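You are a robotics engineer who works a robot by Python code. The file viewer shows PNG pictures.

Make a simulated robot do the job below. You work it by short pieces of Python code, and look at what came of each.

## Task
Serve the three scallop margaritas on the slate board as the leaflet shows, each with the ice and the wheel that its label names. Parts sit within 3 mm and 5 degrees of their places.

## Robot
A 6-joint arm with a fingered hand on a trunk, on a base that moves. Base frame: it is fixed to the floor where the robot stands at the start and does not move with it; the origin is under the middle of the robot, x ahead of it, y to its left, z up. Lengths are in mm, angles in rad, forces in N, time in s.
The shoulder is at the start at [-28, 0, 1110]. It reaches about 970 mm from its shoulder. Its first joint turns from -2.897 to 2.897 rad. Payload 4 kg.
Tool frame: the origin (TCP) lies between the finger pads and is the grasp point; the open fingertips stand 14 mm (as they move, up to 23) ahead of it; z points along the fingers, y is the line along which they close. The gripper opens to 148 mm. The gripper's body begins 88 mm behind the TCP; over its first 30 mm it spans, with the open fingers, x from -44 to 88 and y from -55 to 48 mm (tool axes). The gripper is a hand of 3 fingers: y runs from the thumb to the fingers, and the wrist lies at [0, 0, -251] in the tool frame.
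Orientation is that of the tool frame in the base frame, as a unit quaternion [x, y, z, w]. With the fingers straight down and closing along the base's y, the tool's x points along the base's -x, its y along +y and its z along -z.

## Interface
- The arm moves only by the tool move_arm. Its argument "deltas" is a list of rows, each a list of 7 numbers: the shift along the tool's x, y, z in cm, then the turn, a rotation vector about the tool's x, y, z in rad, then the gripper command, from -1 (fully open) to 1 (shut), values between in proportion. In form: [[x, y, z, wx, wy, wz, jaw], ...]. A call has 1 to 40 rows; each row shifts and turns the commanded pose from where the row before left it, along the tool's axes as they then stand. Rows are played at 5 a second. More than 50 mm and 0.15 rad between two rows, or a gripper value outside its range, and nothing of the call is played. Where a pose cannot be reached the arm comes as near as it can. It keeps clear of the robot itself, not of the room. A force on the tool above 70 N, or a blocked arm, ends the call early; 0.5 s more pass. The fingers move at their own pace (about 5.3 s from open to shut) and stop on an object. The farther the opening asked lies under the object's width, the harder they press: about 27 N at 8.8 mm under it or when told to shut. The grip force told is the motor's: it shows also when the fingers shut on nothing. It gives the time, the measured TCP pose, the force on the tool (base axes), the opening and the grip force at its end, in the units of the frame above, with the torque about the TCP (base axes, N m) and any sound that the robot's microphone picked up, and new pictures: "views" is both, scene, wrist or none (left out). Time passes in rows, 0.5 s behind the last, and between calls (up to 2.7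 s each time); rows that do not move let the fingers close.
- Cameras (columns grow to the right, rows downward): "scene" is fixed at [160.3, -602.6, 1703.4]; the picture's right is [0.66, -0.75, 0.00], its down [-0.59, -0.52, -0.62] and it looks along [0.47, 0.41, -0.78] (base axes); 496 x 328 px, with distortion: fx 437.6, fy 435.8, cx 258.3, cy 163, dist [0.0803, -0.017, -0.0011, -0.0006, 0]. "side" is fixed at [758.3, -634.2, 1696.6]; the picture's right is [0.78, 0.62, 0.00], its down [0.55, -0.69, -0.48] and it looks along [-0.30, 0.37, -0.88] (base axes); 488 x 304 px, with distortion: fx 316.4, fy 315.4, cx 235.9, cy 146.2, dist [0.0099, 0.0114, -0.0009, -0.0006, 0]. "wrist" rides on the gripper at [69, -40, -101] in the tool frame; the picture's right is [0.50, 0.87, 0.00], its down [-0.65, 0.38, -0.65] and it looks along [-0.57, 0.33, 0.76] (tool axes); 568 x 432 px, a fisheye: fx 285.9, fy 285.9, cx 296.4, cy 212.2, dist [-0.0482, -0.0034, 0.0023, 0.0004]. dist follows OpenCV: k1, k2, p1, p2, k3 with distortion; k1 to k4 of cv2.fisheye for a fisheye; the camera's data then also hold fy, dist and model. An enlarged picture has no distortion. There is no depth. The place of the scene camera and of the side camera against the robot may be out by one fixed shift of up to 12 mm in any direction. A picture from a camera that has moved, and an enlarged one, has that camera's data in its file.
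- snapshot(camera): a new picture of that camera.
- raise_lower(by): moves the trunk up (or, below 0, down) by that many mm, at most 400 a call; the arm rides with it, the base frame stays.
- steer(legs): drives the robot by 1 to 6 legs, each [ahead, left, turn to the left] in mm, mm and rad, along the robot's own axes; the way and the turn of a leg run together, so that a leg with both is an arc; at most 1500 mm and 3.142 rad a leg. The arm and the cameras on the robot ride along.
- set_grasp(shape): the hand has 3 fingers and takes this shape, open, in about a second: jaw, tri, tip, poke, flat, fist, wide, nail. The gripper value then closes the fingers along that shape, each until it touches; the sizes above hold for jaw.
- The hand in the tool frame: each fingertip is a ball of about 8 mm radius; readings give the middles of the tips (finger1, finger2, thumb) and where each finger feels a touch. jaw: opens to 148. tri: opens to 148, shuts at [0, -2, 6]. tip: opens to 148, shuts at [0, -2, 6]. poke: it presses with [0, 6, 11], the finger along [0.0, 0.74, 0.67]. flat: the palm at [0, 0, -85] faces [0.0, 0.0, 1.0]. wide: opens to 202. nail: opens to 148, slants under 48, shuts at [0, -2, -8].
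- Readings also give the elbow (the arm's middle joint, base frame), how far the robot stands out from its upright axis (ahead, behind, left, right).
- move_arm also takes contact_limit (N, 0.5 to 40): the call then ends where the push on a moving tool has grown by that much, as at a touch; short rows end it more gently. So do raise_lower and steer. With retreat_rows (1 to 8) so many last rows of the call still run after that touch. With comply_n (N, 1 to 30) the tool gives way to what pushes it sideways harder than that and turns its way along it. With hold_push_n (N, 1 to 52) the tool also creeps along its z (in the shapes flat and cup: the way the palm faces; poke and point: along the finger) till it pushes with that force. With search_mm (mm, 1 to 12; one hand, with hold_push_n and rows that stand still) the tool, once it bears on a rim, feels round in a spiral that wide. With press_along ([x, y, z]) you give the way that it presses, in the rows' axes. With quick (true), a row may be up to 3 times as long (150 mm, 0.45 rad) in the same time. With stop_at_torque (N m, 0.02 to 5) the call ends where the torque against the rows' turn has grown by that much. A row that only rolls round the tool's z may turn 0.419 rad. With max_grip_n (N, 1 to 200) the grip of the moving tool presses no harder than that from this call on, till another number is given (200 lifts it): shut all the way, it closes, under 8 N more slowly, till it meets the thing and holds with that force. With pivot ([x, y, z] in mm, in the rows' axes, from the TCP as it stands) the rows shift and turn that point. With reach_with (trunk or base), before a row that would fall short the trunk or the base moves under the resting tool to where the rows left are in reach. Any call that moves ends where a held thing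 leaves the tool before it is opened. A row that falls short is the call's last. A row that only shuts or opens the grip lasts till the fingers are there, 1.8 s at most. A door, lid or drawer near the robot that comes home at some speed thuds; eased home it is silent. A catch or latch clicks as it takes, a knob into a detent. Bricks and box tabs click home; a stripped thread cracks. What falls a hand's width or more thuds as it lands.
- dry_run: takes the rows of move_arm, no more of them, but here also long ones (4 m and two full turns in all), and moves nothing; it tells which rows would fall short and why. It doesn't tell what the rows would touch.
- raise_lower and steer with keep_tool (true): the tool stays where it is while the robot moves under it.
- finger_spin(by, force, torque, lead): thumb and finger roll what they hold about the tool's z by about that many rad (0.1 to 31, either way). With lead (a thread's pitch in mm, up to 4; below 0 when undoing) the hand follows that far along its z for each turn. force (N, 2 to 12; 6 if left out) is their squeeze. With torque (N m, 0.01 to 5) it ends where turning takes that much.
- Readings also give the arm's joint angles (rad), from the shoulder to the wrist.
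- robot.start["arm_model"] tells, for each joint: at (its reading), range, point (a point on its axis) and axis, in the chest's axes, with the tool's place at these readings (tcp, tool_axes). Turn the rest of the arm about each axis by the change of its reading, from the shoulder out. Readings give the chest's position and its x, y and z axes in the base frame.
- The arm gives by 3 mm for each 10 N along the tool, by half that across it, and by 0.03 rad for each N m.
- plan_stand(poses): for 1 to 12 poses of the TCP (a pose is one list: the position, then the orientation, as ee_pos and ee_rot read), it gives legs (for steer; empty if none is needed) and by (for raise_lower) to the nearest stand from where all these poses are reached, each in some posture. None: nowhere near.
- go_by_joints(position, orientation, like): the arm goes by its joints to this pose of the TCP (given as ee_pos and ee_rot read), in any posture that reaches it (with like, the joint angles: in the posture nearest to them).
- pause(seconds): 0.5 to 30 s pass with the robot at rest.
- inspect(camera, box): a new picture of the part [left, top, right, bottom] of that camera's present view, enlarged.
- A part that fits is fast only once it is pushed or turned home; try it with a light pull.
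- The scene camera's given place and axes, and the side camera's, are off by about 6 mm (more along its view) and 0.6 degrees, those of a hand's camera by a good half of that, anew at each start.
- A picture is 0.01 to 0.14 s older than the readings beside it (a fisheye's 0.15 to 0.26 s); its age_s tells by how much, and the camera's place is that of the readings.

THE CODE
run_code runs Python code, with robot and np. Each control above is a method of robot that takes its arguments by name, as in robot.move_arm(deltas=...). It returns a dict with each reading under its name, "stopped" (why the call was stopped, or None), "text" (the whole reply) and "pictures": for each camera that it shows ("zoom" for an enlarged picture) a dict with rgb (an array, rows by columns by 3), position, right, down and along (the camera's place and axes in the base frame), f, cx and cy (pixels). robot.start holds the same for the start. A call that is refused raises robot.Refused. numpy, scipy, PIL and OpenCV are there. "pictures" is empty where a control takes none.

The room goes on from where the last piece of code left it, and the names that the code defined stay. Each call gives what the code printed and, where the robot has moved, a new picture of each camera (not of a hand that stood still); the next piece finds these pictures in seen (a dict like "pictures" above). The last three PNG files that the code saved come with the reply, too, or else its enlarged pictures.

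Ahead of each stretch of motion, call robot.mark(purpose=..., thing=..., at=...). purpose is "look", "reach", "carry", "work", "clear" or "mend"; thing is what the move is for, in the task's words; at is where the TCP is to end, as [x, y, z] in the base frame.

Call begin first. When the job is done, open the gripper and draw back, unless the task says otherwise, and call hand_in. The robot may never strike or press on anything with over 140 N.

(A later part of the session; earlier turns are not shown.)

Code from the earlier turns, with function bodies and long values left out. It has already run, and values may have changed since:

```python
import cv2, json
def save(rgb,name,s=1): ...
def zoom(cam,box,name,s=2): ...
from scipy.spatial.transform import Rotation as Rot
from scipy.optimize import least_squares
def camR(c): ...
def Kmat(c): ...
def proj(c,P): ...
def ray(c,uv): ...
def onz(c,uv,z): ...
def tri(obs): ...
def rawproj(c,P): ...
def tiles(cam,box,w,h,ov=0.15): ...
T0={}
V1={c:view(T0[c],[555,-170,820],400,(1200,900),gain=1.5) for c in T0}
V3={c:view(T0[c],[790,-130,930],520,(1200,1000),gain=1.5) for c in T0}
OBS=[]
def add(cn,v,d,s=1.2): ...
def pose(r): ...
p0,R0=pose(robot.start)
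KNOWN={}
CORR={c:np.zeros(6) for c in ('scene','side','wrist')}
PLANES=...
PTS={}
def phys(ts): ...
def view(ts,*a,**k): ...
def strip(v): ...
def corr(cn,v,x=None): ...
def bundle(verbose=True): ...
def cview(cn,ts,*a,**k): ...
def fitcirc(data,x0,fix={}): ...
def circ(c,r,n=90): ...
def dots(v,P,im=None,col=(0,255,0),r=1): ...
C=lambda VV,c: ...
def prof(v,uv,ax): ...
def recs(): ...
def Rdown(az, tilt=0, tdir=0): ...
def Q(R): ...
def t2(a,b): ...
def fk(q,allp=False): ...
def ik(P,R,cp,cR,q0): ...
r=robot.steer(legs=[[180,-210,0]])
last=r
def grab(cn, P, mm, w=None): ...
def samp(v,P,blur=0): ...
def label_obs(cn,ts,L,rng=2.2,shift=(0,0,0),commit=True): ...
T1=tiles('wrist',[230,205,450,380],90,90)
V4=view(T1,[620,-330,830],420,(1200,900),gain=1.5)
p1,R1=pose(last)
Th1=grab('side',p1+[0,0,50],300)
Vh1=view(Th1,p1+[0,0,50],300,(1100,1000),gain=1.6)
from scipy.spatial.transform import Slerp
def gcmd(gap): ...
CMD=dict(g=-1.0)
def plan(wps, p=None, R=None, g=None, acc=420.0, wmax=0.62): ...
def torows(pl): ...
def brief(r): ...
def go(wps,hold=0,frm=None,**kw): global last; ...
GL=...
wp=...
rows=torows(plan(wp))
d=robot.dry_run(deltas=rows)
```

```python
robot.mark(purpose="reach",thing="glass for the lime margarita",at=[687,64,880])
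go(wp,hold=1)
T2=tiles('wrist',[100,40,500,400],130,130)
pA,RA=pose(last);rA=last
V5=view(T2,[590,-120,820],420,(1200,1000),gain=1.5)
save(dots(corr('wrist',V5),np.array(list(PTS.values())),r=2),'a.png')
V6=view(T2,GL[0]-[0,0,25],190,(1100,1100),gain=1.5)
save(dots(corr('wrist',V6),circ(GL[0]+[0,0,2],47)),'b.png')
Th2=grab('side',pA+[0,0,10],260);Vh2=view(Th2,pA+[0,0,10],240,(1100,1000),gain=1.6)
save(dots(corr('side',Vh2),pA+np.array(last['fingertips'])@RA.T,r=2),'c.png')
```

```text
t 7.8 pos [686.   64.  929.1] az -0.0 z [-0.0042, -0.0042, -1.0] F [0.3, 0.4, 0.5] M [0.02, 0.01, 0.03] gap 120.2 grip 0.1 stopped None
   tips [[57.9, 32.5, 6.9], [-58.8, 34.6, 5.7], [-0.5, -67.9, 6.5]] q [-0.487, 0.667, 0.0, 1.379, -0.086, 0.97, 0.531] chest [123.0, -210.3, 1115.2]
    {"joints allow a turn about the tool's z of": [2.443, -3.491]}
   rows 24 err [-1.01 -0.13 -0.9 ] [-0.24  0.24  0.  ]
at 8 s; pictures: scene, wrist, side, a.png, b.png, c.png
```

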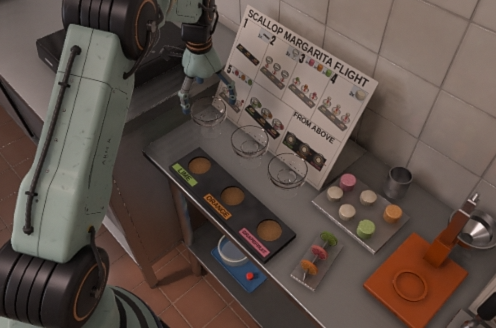

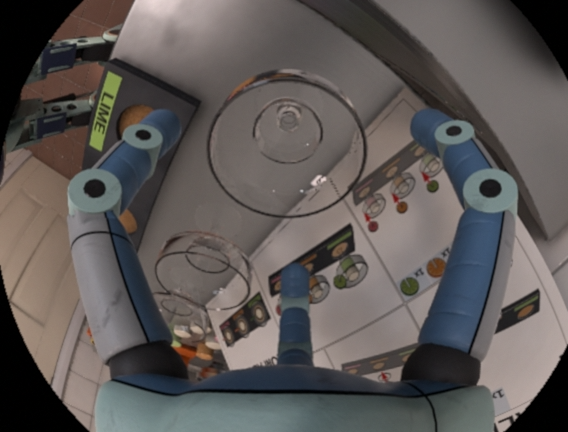

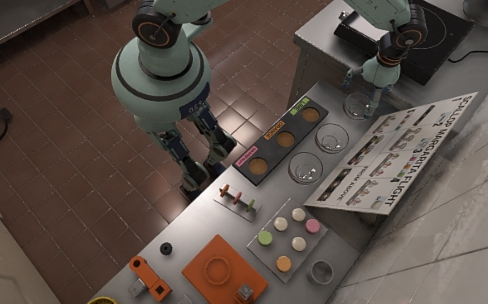

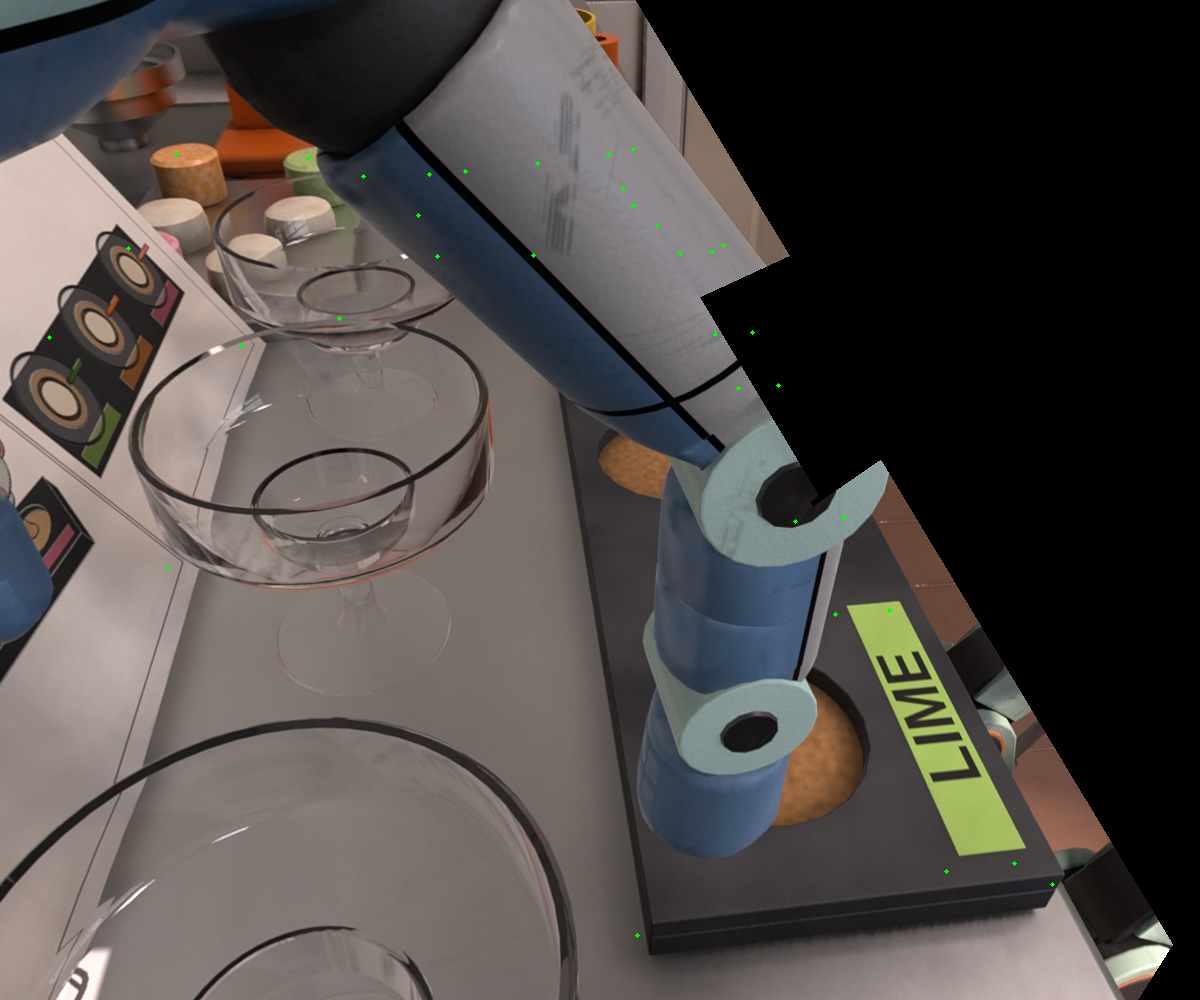

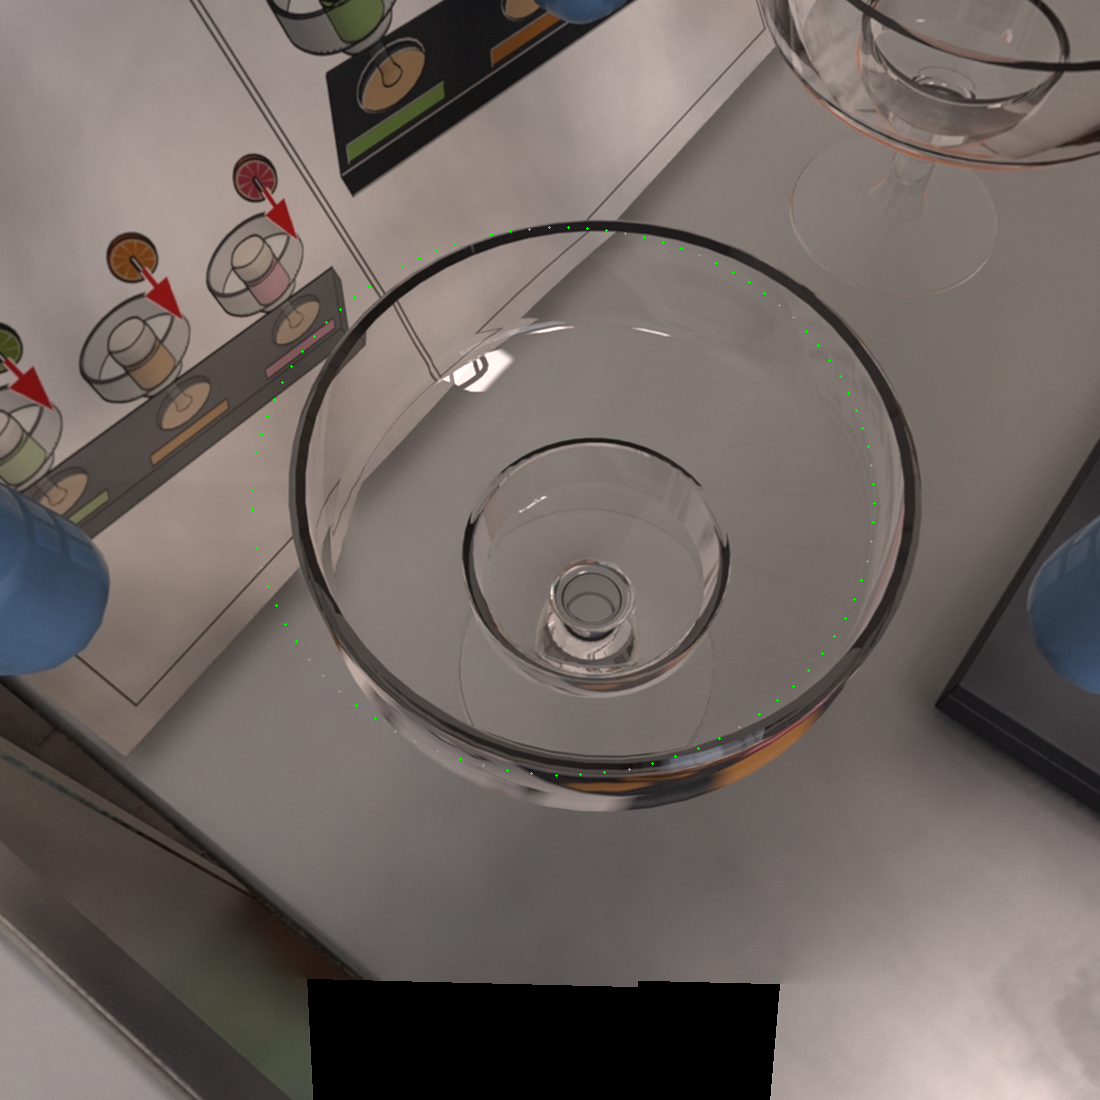

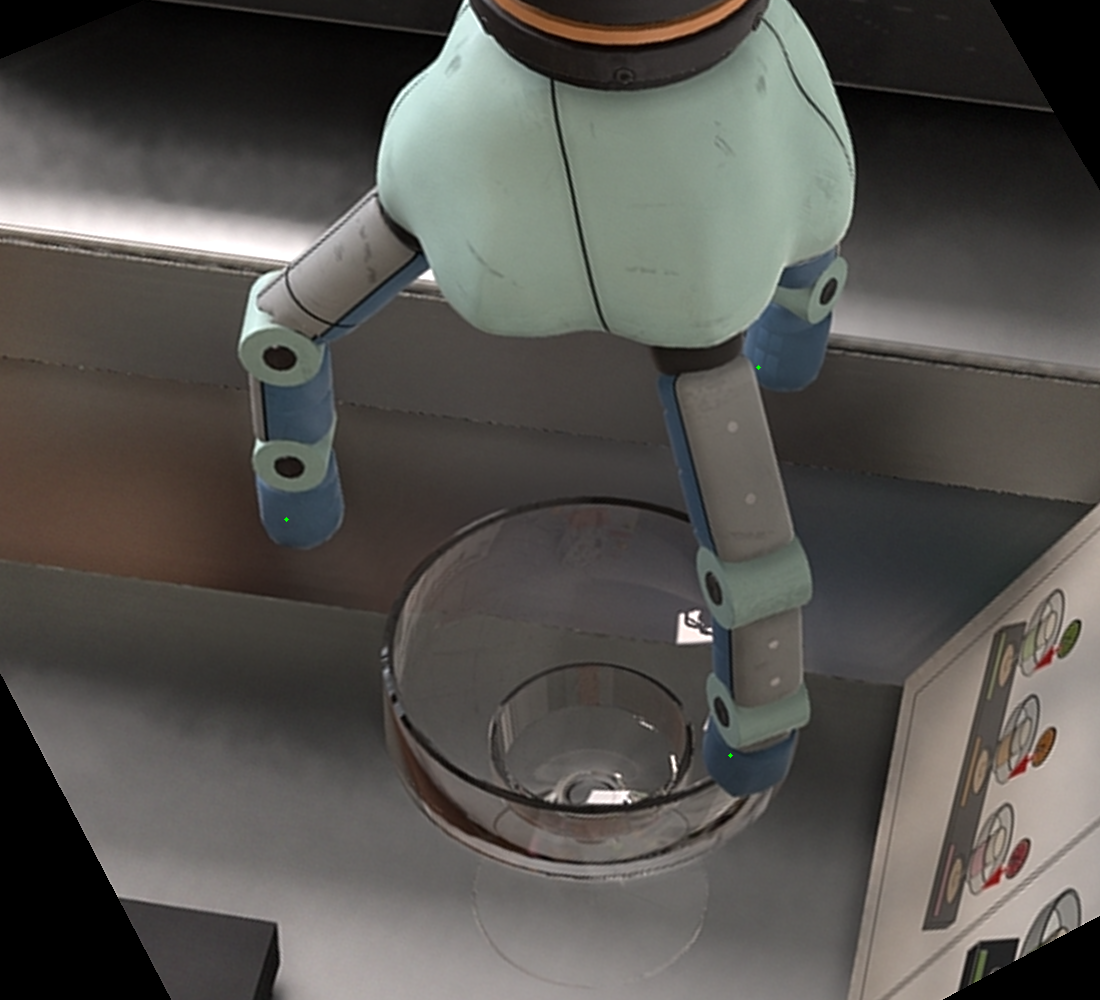

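```python
add('wrist',V5,dict(LBR=(847,605),LFR=(898,601),LBL=(959,855),LFL=(1026,848),SBL=(651,920),SFL=(1063,873),IO=(185,153)),2)
add('wrist',V6,dict(PBL=(437,379)),4)
tipsA=pA+np.array(rA['fingertips'])@RA.T
Ts2=grab('scene',pA+[0,0,10],260);Vs2=view(Ts2,pA+[0,0,10],240,(1100,1000),gain=1.6)
save(dots(corr('scene',Vs2),tipsA,r=2),'a.png')
VF=[view(T2,t,40,(500,600),gain=1.6) for t in tipsA]
ims=[]
for v,t in zip(VF,tipsA):
    im=dots(v,[t],col=(255,0,0),r=2);cv2.circle(im,(250,300),100,(255,0,0),1);ims.append(dots(corr('wrist',v),[t],im,r=2))
save(np.hstack(ims),'b.png')
```

```text
at 8 s; pictures: a.png, b.png
```

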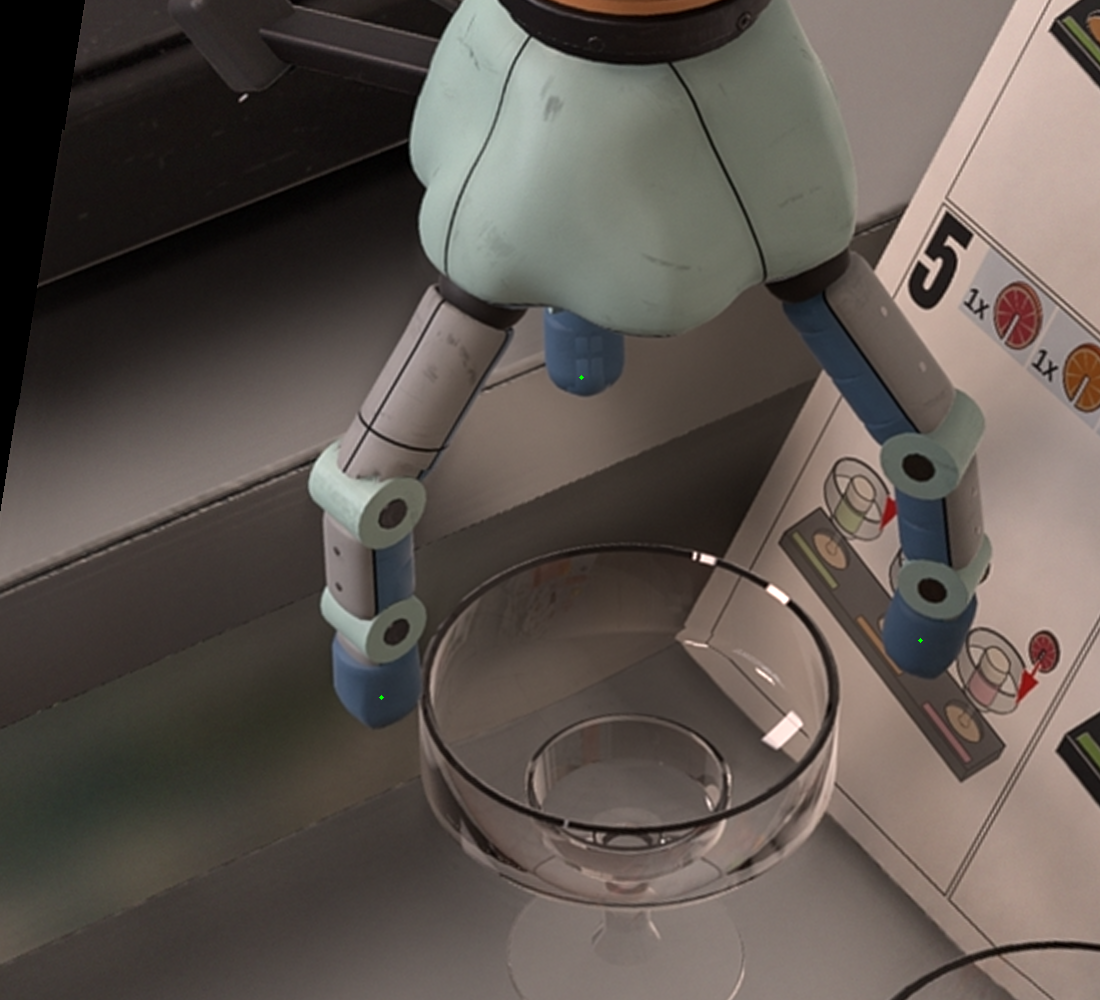

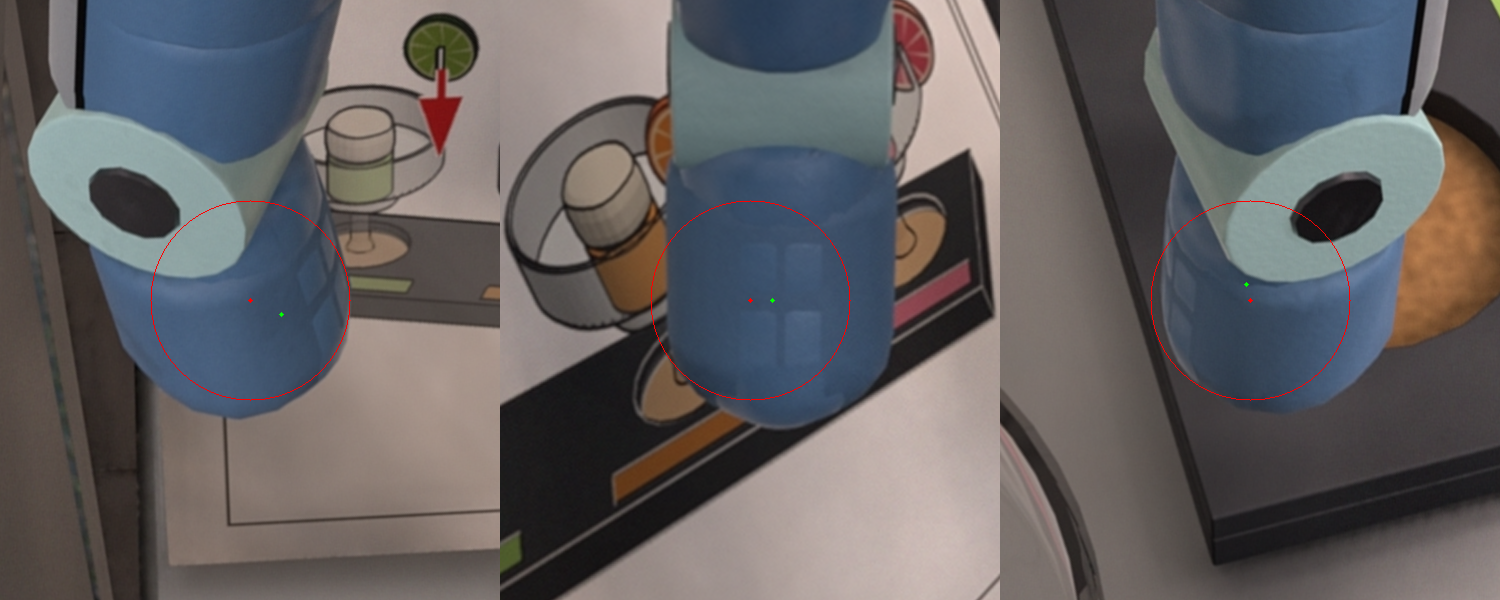

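```python
for n,t in zip(['f1','f2','th'],tipsA): KNOWN['A'+n]=t
for v,n,uv in zip(VF,['Af1','Af2','Ath'],[(234,300),(282,314),(281,296)]): add('wrist',v,{n:uv},12)
add('scene',Vs2,dict(Af1=(585,356),Af2=(929,633),Ath=(377,684)),4.5)
add('side',Vh2,dict(Af1=(786,350),Af2=(749,752),Ath=(301,506)),4.5)
add('scene',Vs2,dict(kA1=(393,513),kA2=(396,629),kA3=(917,467),kA4=(933,590)),2)
add('side',Vh2,dict(kA1=(279,357),kA2=(289,467),kA3=(712,587),kA4=(722,711)),2)
bundle(False)
for k in ['kA1','kA2','kA3','kA4']: print(k,RA.T@(PTS[k]-pA))
for k in ['SFL','SBL','SBR','SFR','IG']: print(k,PTS[k])
print(np.linalg.norm(PTS['SFL']-PTS['SFR']),np.linalg.norm(PTS['LBL']-PTS['GBL']))
def rimpts(vc,c,r=45.7,rng=4,n=72):
    a=np.linspace(0,2*np.pi,n,endpoint=False);ss=np.arange(-rng-3,rng+3.01,.1)
    u=np.c_[np.cos(a),np.sin(a),0*a];G=np.array(c[:3])+(r+ss)[None,:,None]*u[:,None,:]
    I=np.log(samp(vc,G,0.8).sum(2)+30)
    k=np.r_[np.ones(10)/20,-np.ones(25)/25,np.ones(10)/20]
    S=np.array([np.convolve(x,k,'same') for x in I]);S[:,np.abs(ss)>rng]=-9
    j=S.argmax(1);ok=S.max(1)>0.2
    return proj(vc,G[np.arange(n),j][ok])
def fitrim(cts,c,z=None,r=45.7,show=None):
    c=np.array(c[:3],float);vs=[cview(cn,ts,c,135,(800,800),gain=1.5) for cn,ts in cts];x=np.r_[c,45.7]
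    fix={}
    if z is not None: fix[2]=z
    if r is not None: fix[3]=r
    for rg in (5,2.5,1.2):
        data=[(v,rimpts(v,x,x[3],rg)) for v in vs];x,e=fitcirc(data,x,fix)
    if show: save(np.hstack([dots(v,circ(x,x[3],48)) for v in vs]),show)
    return x,e,[len(d[1]) for d in data]
GL=[tri([(corr('scene',V3['scene']),a),(corr('side',V3['side']),b)])[0]+[0,0,2] for a,b in [((162,517),(388,230)),((413,680),(377,491)),((645,837),(358,752))]]
for g_ in GL: print(g_,fitrim([('scene',T0['scene']),('side',T0['side'])],g_,r=None))
print('wrist only',fitrim([('wrist',T2)],GL[0]),fitrim([('wrist',T2)],GL[1]))
print('all',fitrim([('scene',T0['scene']),('side',T0['side']),('wrist',T2)],GL[0],r=None,show='a.png'))
REC=recs()
```

```text
rms 6.177374358612191
scene [-6.3  8.1 -0.8] [ 0.25 -0.62 -0.2 ] sd [2.  2.5 0.8]
side [-8.2 -1.8 12.3] [ 0.2  -0.07  0.11] sd [2.6 1.6 0.9]
wrist [ 3.2 -2.1 -1.9] [0.14 0.14 0.09] sd [0.7 0.9 0.8]
big wrist OFR [-3.5  0.9]
big wrist Af1 [74.2  9. ]
big wrist Af2 [ 11.9 -39.2]
big wrist Ath [-34.2 -44.5]
big scene Af1 [8.4 6.8]
big scene Ath [15.8 -0.3]
big side Af1 [-10.9  10.4]
kA1 [ -5.41 -69.85 -46.86]
kA2 [ -4.36 -69.19 -12.64]
kA3 [-60.06  26.08 -45.57]
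kA4 [-63.66  29.32 -11.59]
SFL [511.83  42.21 814.98]
SBL [611.56  32.66 814.97]
SBR [ 577.64 -326.93  814.75]
SFR [ 477.3  -317.65  815.04]
IG [ 689.93 -438.83  835.09]
361.5185750048017 261.7973970214861
[683.3   63.85 884.9 ] (array([682.5 ,  63.16, 884.69,  45.92]), 0.27, [67, 67])
[676.9  -91.91 884.65] (array([676.73, -92.27, 884.46,  46.02]), 0.21, [69, 72])
[ 668.17 -223.18  885.2 ] (array([ 667.94, -222.7 ,  884.48,   46.  ]), 0.16, [69, 72])
wrist only (array([682.25,  63.58, 887.78,  45.7 ]), 0.29, [70]) (array([676.37, -91.22, 886.91,  45.7 ]), 0.23, [56])
all (array([682.49,  62.45, 885.6 ,  46.1 ]), 0.48, [72, 68, 70])
L (array([569.41, -12.64, 814.02,  29.46]), 0.24)
O (array([ 557.09, -142.98,  814.11,   29.48]), 0.18)
G (array([ 545.06, -273.28,  813.71,   29.35]), 0.25)
at 8 s; pictures: none, as the robot has not moved
```

```python
POSES={'s0':dict(p=p0,R=R0,sig=(6,.01)),'s1':dict(p=p1,R=R1,sig=(6,.01)),'A':dict(p=pA,R=RA,sig=(.3,.001))}
CAMT=np.array([69,-40,-101.])
def posekey(o):
    if o[0]!='wrist': return None
    return min(POSES,key=lambda k:np.linalg.norm(POSES[k]['p']+POSES[k]['R']@CAMT-o[1]['position']))
PERR={}
def bundle(verbose=False,fsig=1e-5,commit=True):
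    names=sorted({o[2] for o in OBS if o[2] not in KNOWN})
    names=[n for n in names if len({tuple(np.round(o[1]['position'])) for o in OBS if o[2]==n})>1]
    obs=[o for o in OBS if o[2] in names or o[2] in KNOWN]
    X0=np.array([PTS[n] if n in PTS else tri([(corr(o[0],o[1]),o[3]) for o in obs if o[2]==n])[0] for n in names])
    cams=['scene','side','wrist'];pk=list(POSES);npz=len(pk)
    sig=np.array([[7,7,10,.008,.008,.008],[7,7,10,.008,.008,.008],[2.5,2.5,3,.005,.005,.005]])
    psig=np.array([[POSES[k]['sig'][0]]*3+[POSES[k]['sig'][1]]*3 for k in pk]);pc=np.array([POSES[k]['p'] for k in pk]+[[0,0,0]])
    ci=np.array([cams.index(o[0]) for o in obs]);oi=np.array([npz if o[0]!='wrist' else pk.index(posekey(o)) for o in obs])
    Rv=np.array([camR(o[1]) for o in obs]);Rp=np.array([o[1].get('Rp',camR(o[1])) for o in obs]);Ps=np.array([o[1]['position'] for o in obs])
    A=np.einsum('nji,njk->nik',Rp,Rv)
    f=np.array([o[1]['f'] for o in obs]);cc=np.array([[o[1]['cx'],o[1]['cy']] for o in obs]);uv=np.array([o[3] for o in obs]);s=np.array([o[4] for o in obs])
    alln=names+list(KNOWN); pi=np.array([alln.index(o[2]) for o in obs]); KP=np.array(list(KNOWN.values()));ki=np.array([pk.index(k[:-2]) for k in KNOWN])
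    n0=21+6*npz
    pli=[[i for i,n in enumerate(names) if fn(n)] for fn in PLANES.values()]
    def res(x,raw=False):
        C=x[:18].reshape(3,6);F=x[18:21];E=np.vstack([x[21:n0].reshape(-1,6),np.zeros(6)]);ER=Rot.from_rotvec(E[:,3:]).as_matrix()
        K2=np.einsum('nij,nj->ni',ER[ki],KP-pc[ki])+pc[ki]+E[ki,:3]
        X=np.vstack([x[n0:].reshape(-1,3),K2])
        Y=np.einsum('ni,nij->nj',X[pi]-pc[oi]-E[oi,:3],ER[oi])+pc[oi]
        dR=Rot.from_rotvec(C[:,3:]).as_matrix()
        q=np.einsum('ni,nij->nj',Y-Ps,Rp)-C[ci,:3]
        q=np.einsum('ni,nij->nj',q,dR[ci]); q[:,:2]*=1+F[ci,None]; q=np.einsum('ni,nij->nj',q,A)
        e=f[:,None]*q[:,:2]/q[:,2:]+cc-uv
        if raw: return e
        out=[(e/s[:,None]).ravel(),(C/sig).ravel(),F/fsig,(E[:-1]/psig).ravel()]
        for ii in pli:
            zz=X[ii,2]
            if len(zz)>1: out.append((zz-zz.mean())/0.25)
        return np.concatenate(out)
    sol=least_squares(res,np.r_[np.concatenate([CORR[c] for c in cams]),np.zeros(3),np.concatenate([PERR.get(k,np.zeros(6)) for k in pk]),X0.ravel()],loss='soft_l1',f_scale=2,x_scale='jac')
    cov=np.linalg.inv(sol.jac.T@sol.jac); sd=np.sqrt(np.diag(cov))
    P={n:sol.x[n0+3*i:n0+3+3*i] for i,n in enumerate(names)}
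    if commit:
        for i,c in enumerate(cams): CORR[c]=sol.x[6*i:6*i+6]
        PTS.update(P)
        for i,k in enumerate(pk): PERR[k]=sol.x[21+6*i:27+6*i]
    e=res(sol.x,True)
    print('cost',round(sol.cost,1),'n',2*len(obs),'F',sol.x[18:21]*100,'len',np.linalg.norm(P['SFL']-P['SFR']),np.linalg.norm(P['LBL']-P['GBL']))
    for i,c in enumerate(cams): print(c,np.round(sol.x[6*i:6*i+3],1),np.round(np.degrees(sol.x[6*i+3:6*i+6]),2),'sd',np.round(sd[6*i:][:3],1))
    for i,k in enumerate(pk): print(' pose',k,sol.x[21+6*i:24+6*i],np.degrees(sol.x[24+6*i:27+6*i]))
    for n in (names if verbose else ['SBL','SBR','IG']): i=names.index(n);print(n,np.round(P[n],1),np.round(sd[n0+3*i:n0+3+3*i],1))
    for o,ee in zip(obs,e):
        if np.linalg.norm(ee)>2.5*o[4]: print('big',o[0],posekey(o),o[2],np.round(ee,1))
bundle(fsig=0.01,commit=False)
bundle()
```

```text
cost 34.3 n 300 F [ 0.46  0.38 -0.25] len 355.9482657303757 257.7128439541723
scene [-6.2  8.4  7.7] [ 0.4  -0.56 -0.44] sd [3.4 2.8 6.4]
side [-5.3 -5.1 18.4] [-0.   -0.05 -0.06] sd [3.3 2.2 5.7]
wrist [0.7 0.6 1.9] [-0.06  0.17 -0.22] sd [0.7 0.7 1. ]
 pose s0 [ 5.71  2.18 -2.91] [ 0.01  0.09 -0.1 ]
 pose s1 [ 3.78  5.54 -0.74] [-0.01  0.25 -0.03]
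 pose A [ 0.01 -0.03  0.03] [ 0.01 -0.    0.  ]
SBL [612.6  28.7 819.4] [0.6 0.7 0.9]
SBR [ 580.2 -325.5  819.3] [1.3 1.5 0.9]
IG [ 690.9 -435.4  840. ] [1.5 1.9 1.1]
cost 36.0 n 300 F [ 0.  0. -0.] len 355.9104030270505 257.7133713728028
scene [-6.6  8.9 12.6] [ 0.43 -0.55 -0.43] sd [3.2 2.7 3.9]
side [-4.6 -5.7 21.7] [-0.02 -0.1  -0.04] sd [3.1 2.1 3.4]
wrist [0.5 0.5 0.9] [-0.09  0.22 -0.18] sd [0.7 0.7 0.7]
 pose s0 [ 5.31  2.19 -2.63] [-0.03  0.08 -0.09]
 pose s1 [ 3.47  5.92 -0.76] [-0.06  0.24 -0.03]
 pose A [ 0.01 -0.03  0.03] [ 0.01 -0.    0.  ]
SBL [612.5  28.9 819.5] [0.6 0.7 0.9]
SBR [ 580.  -325.3  819.4] [1.2 1.4 0.9]
IG [ 690.7 -435.1  839.9] [1.5 1.8 1.1]
at 8 s; pictures: none, as the robot has not moved
```

```python
GL=[tri([(corr('scene',V3['scene']),a),(corr('side',V3['side']),b)])[0]+[0,0,2] for a,b in [((162,517),(388,230)),((413,680),(377,491)),((645,837),(358,752))]]
for i in range(3):
    o=fitrim([('scene',T0['scene']),('side',T0['side'])],GL[i],r=None);print(o);GL[i]=o[0][:3]
o=fitrim([('scene',T0['scene']),('side',T0['side']),('wrist',T2)],GL[0],r=None);print('all',o);RR=o[0][3]
print('wrist only',fitrim([('wrist',T2)],GL[0],r=RR),fitrim([('wrist',T2)],GL[1],r=RR))
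REC=recs()
c=o[0];fx={0:c[0],1:c[1]}
w=corr('wrist',V6);s=corr('scene',Vs2);d=corr('side',Vh2)
print('well outer',fitcirc([(w,[(595,438),(462,555),(730,555),(595,677)]),(s,[(628,714),(526,790),(733,790)]),(d,[(590,663),(488,743),(693,743)])],[c[0],c[1],860,22]))
print('well inner',fitcirc([(w,[(595,443),(474,555),(719,555)]),(s,[(628,719),(540,790),(719,790)]),(d,[(590,668),(502,743),(680,743)])],[c[0],c[1],860,22]))
print('well floor',fitcirc([(w,[(595,508),(530,524),(660,527)]),(s,[(628,762)]),(d,[(590,711)])],[c[0],c[1],845,20],fx))
print('foot',fitcirc([(s,[(508,955),(745,955)]),(d,[(471,895),(710,895),(590,986)])],[c[0],c[1],803,28],fx))
print('foot2',fitcirc([(w,[(790,207),(997,225),(894,296),(880,138)]),(corr('wrist',V5),[(277,645),(451,620),(350,693)]),(C(V1,'scene'),[(678,160),(834,160),(756,221)]),(C(V1,'side'),[(1055,505),(971,430)])],[GL[1][0],GL[1][1],803,28]))
```

```text
(array([682.09,  59.08, 888.41,  45.24]), 0.26, [68, 66])
(array([676.78, -93.88, 888.2 ,  45.33]), 0.22, [69, 72])
(array([ 668.4 , -222.32,  888.29,   45.32]), 0.14, [69, 72])
all (array([682.  ,  58.84, 888.71,  45.3 ]), 0.3, [68, 66, 70])
wrist only (array([681.9 ,  59.06, 889.07,  45.3 ]), 0.28, [70]) (array([676.7 , -93.85, 889.08,  45.3 ]), 0.23, [56])
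L (array([570.97, -15.88, 818.8 ,  29.04]), 1.07)
O (array([ 559.26, -144.36,  818.77,   29.04]), 0.16)
G (array([ 547.63, -272.41,  818.03,   29.07]), 0.2)
well outer (array([682.1 ,  58.66, 857.57,  23.24]), 0.17)
well inner (array([682.01,  58.3 , 859.42,  20.4 ]), 0.45)
well floor (array([682.  ,  58.84, 850.51,  14.66]), 1.05)
foot (array([682.  ,  58.84, 802.54,  27.74]), 0.31)
foot2 (array([676.75, -94.08, 802.01,  27.69]), 0.39)
at 8 s; pictures: none, as the robot has not moved
```

```python
print('well floor',fitcirc([(w,[(595,508),(530,524),(660,527)])],[c[0],c[1],845,20],{0:c[0],1:c[1],3:20.3}))
robot.mark(purpose="reach",thing="glass for the lime margarita",at=[682,59,882])
def go(wps,hold=0,frm=None,grip=None,ngrip=1,**kw):
    global last
    pl=plan(wps,*(frm or ()));rows=torows(pl);rows+=[[0]*6+[rows[-1][6]]]*hold
    if grip is not None: rows+=[[0]*6+[grip]]*ngrip
    assert len(rows)<=40,len(rows)
    last=robot.move_arm(deltas=rows,**kw);CMD.update(g=rows[-1][6],p=pl[0][-1],R=pl[1][-1])
    brief(last);p,R=pose(last);print('   rows',len(rows),'err',p-CMD['p'],np.degrees(Rot.from_matrix(R@CMD['R'].T).as_rotvec()))
    return last
go([dict(p=[682,59,912],R=Rdown(0),v=90,b=10),dict(p=[682,59,882],v=80)],hold=1,grip=1,ngrip=2,max_grip_n=10)
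```

```text
well floor (array([682.  ,  58.84, 835.86,  20.3 ]), 0.4)
t 11.4 pos [682.2  59.  880.9] az 0.0 z [0.0057, 0.0, -1.0] F [0.3, -0.3, -0.2] M [-0.03, 0.0, -0.01] gap 89.3 grip 10.1 stopped None
   tips [[44.9, 25.5, 6.2], [-44.1, 24.1, 6.0], [-0.5, -54.9, 5.9]] q [-0.476, 0.719, 0.0, 1.436, -0.089, 0.855, 0.529] chest [123.2, -210.3, 1115.2]
    {'mean force': [-0.01, -0.12, -0.05], 'touch': [[40.2, 22.9, 5.8], [-39.3, 23.0, 6.2], [0.1, -49.0, 5.5]], "joints allow a turn about the tool's z of": [2.443, -3.491]}
   rows 8 err [ 0.2  0.  -1.1] [ 0.   -0.32  0.  ]
at 11 s; pictures: scene, wrist, side
```

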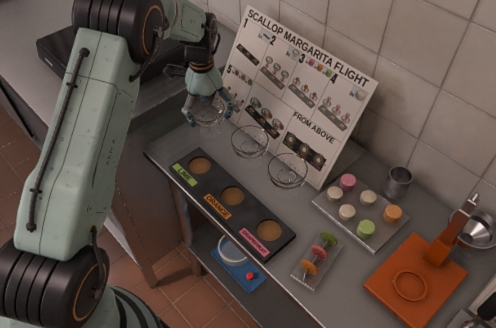

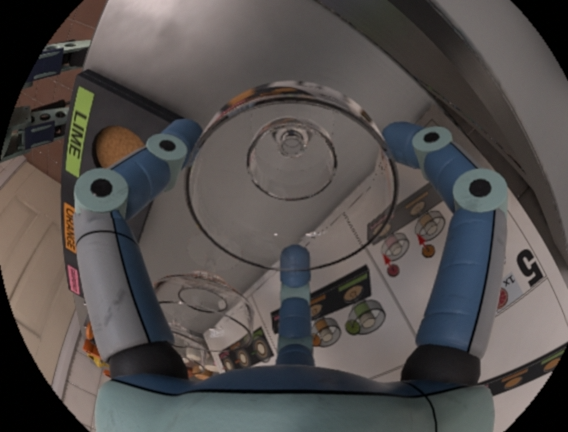

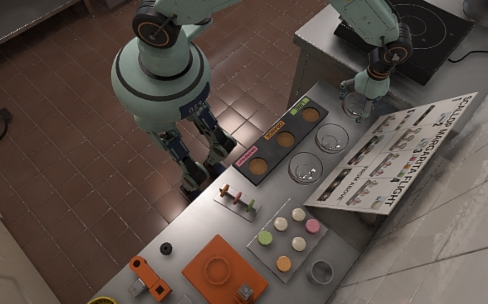

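```python
def newpose(k,sig=(3,.005)):
    p,R=pose(last);POSES[k]=dict(p=p,R=R,sig=sig);return p,R
def intool(P):
    p,R=pose(last);return R.T@(np.array(P[:3])-p)
pB,RB=newpose('B',(1.5,.003))
TB=tiles('wrist',[50,60,420,320],140,140)
o=fitrim([('wrist',TB)],[680.5,59,889],r=RR,show='a.png');print(o,intool(o[0]))
for L in 'LO': print(label_obs('wrist',TB,L))
robot.mark(purpose="carry",thing="glass for the lime margarita",at=[573,-16,891])
go([dict(p=[682,59,920],R=Rdown(0),v=110,b=18),dict(p=[573,-16,920],v=170,b=12),dict(p=[573,-16,905],v=70)],hold=2)
```

```text
(array([680.3 ,  60.46, 889.31,  45.3 ]), 0.24, [64]) [ 1.46 -1.85 -8.42]
{'LFL': [1.42, -0.12], 'LBL': [1.46, -0.05], 'LBR': [1.41, -0.53], 'LFR': [1.31, -0.61]}
{'OFL': [1.28, -0.76], 'OFR': [1.21, -1.69]}
t 13.7 pos [573.8 -15.9 906.5] az 0.16 z [-0.0057, 0.0028, -1.0] F [0.1, 0.0, -0.5] M [0.01, 0.0, 0.0] gap 88.9 grip 9.7 stopped None
   tips [[44.9, 25.5, 6.2], [-44.1, 24.1, 6.0], [-0.5, -54.9, 5.9]] q [-0.438, 0.412, 0.0, 1.955, -0.093, 0.649, 0.506] chest [123.1, -210.3, 1115.2]
    {'mean force': [-0.26, 0.09, -1.3], 'touch': [[40.4, 23.2, 5.5], [-39.0, 23.0, 5.8], [-1.2, -49.4, 5.9]], "joints allow a turn about the tool's z of": [2.443, -3.491]}
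   rows 11 err [0.8 0.1 1.5] [0.16 0.32 0.16]
at 14 s; pictures: scene, wrist, side, a.png
```

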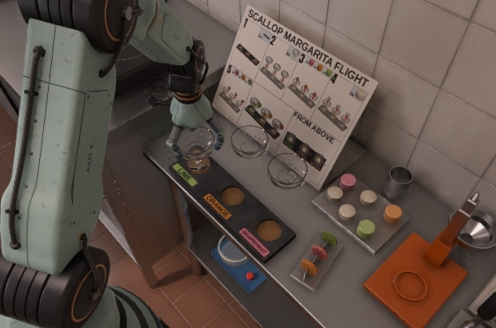

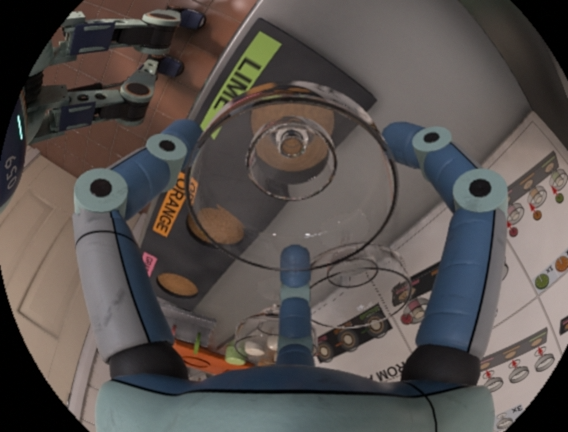

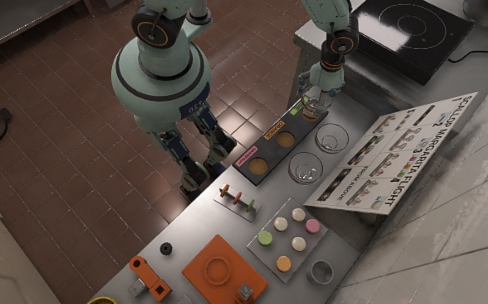

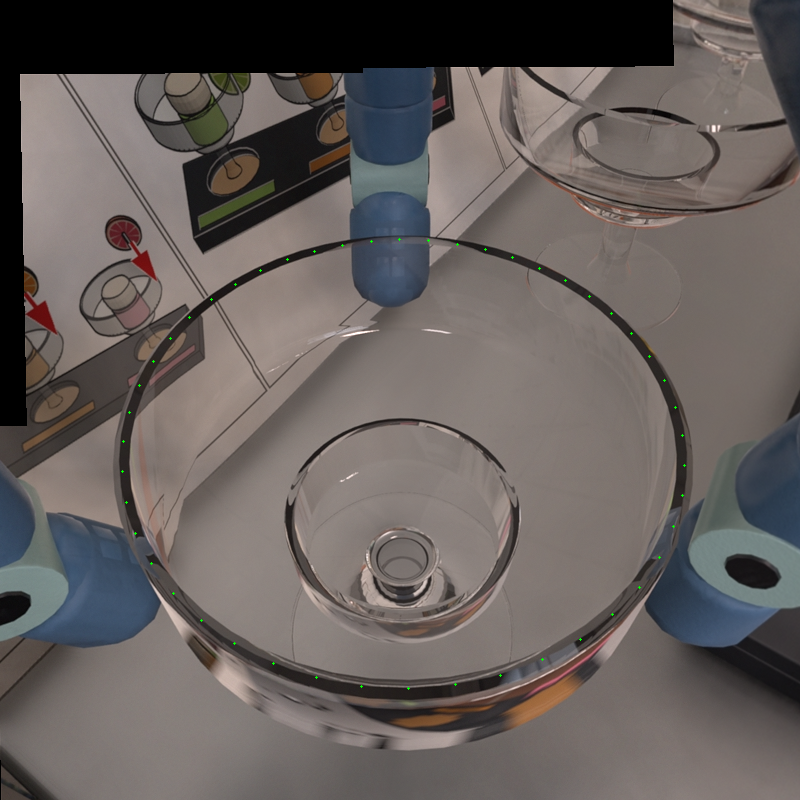

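```python
pC,RC=newpose('C',(2.5,.004));rC=last
TC=tiles('wrist',[130,5,420,320],130,130)
o=fitrim([('wrist',TC)],pC+[-2,1,8],r=RR);print(o,intool(o[0]))
print(label_obs('wrist',TC,'L',rng=4,commit=False))
TsC=grab('scene',pC+[0,0,-35],170);TdC=grab('side',pC+[0,0,-35],170)
o2=fitrim([('scene',TsC),('side',TdC)],o[0],r=None);print(o2)
VC={'wrist':view(TC,[560,-5,825],150,(1100,1000),gain=1.6),'scene':view(TsC,[571,-16,835],110,(900,900),gain=1.8),'side':view(TdC,[571,-16,835],110,(900,900),gain=1.8)}
for n,c_ in zip('abc',VC):
    v=C(VC,c_);im=dots(v,np.array(list(PTS.values())),r=2);im=dots(v,circ(REC['L'],29.05,24),im);im=dots(v,circ((o if c_=='wrist' else o2)[0][:3]-[0,0,86.3],27.7,24),im,col=(0,255,255));save(im,n+'.png')
```

```text
(array([570.1 , -15.78, 913.55,  45.3 ]), 0.29, [66]) [ 0.15 -3.74 -7.03]
{'LFL': [-0.9, -1.26]}
(array([571.09, -14.57, 913.04,  45.29]), 0.36, [49, 40])
at 14 s; pictures: a.png, b.png, c.png
```

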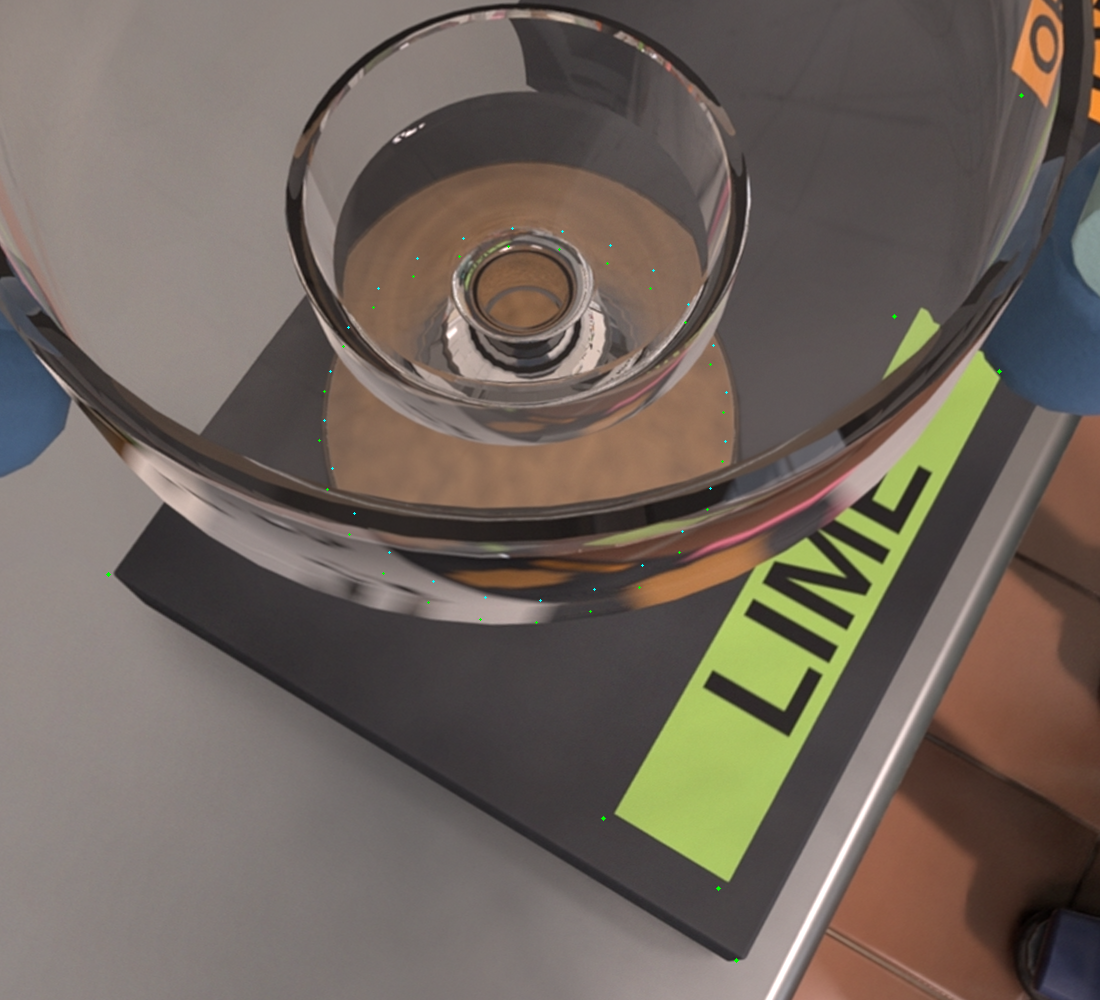

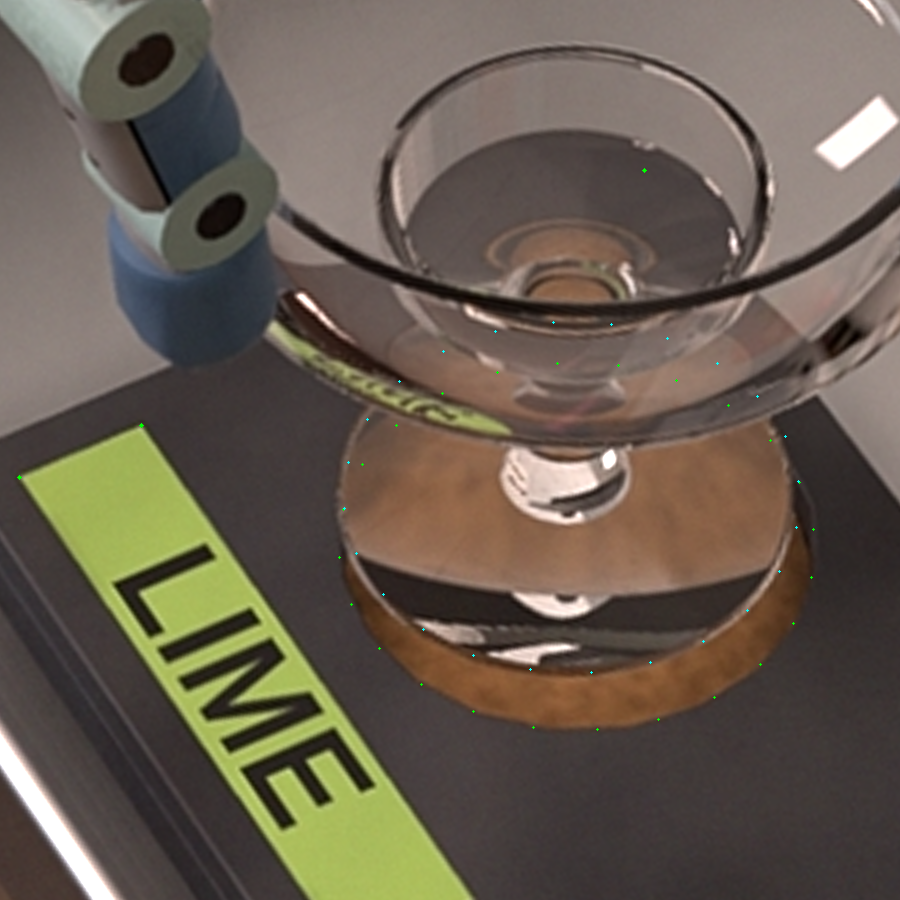

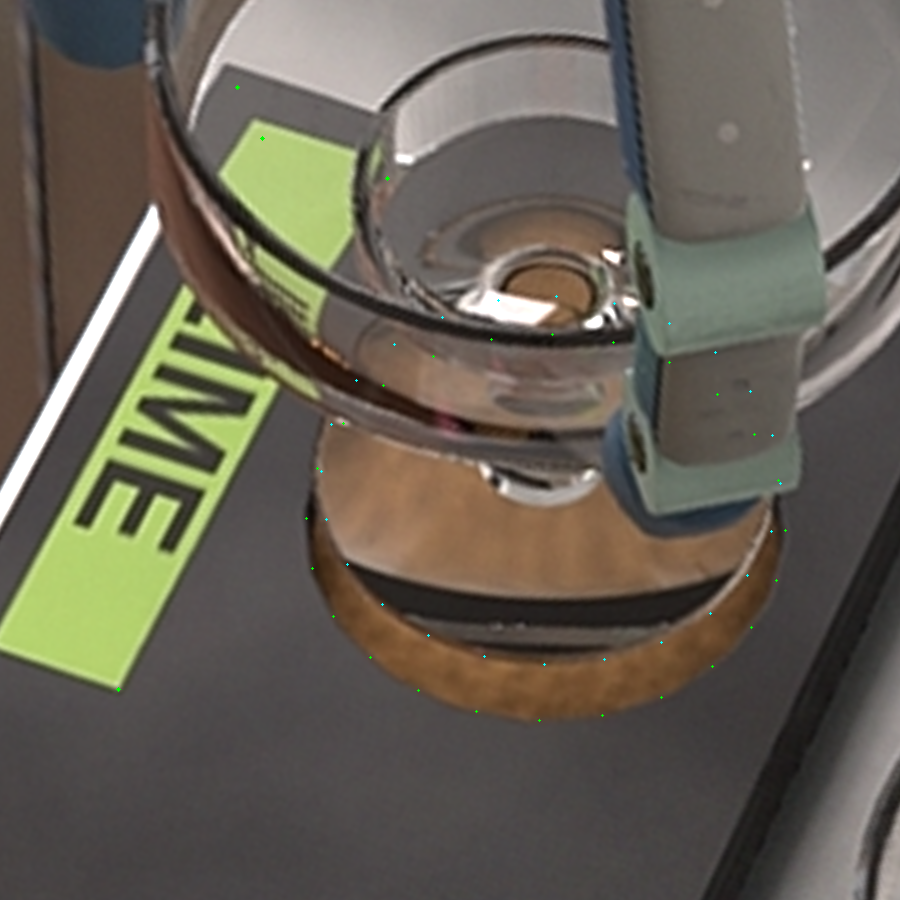

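```python
for k,ts in [('s0',T0['wrist']),('s1',T1),('A',T2),('B',TB),('C',TC)]:
    P=POSES[k];print(k,P['R'].T@(ts[0]['position']-P['p']),ts[-1]['position']-ts[0]['position'],np.degrees(Rot.from_matrix(P['R'].T@camR(ts[0])@(R0.T@camR(T0['wrist'][0])).T).as_rotvec()))
r=robot.snapshot(camera='wrist');print(r['text'],r.keys())
print('foot',fitcirc([(C(VC,'scene'),[(337,495),(793,495),(565,675),(400,620),(730,620)]),(C(VC,'side'),[(316,470),(545,660),(773,500),(380,603),(710,606)])],[571,-15,827,27.7]))
print('rec',fitcirc([(C(VC,'scene'),[(340,560),(816,535),(580,729),(420,685),(750,672)]),(C(VC,'side'),[(308,520),(546,719),(786,525),(370,657),(712,666)])],[571,-15,819,29]))
VB=view(TB,pB+[0,0,8],120,(800,800),up=RB[:,2]*-1);VC2=view(TC,pC+[0,0,8],120,(800,800),up=RC[:,2]*-1)
save(np.hstack([VB['rgb'],VC2['rgb']]),'a.png')
```

```text
s0 [  67.4   -39.3  -101.71] [0. 0. 0.] [0. 0. 0.]
s1 [  68.7   -40.4  -101.82] [0. 0. 0.] [-0.03 -0.    0.05]
A [  68.07  -41.13 -101.02] [0. 0. 0.] [-0.3   0.12  0.  ]
B [  68.8   -39.22 -102.12] [0. 0. 0.] [-0.05  0.06 -0.01]
C [  67.8   -41.08 -100.68] [0. 0. 0.] [-0.16 -0.06  0.1 ]
taken dict_keys(['stopped', 'text', 'taken', 'pictures'])
foot (array([570.35, -14.12, 826.46,  27.71]), 0.07)
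rec (array([571.06, -15.86, 818.92,  29.08]), 0.13)
at 14 s; pictures: a.png
```

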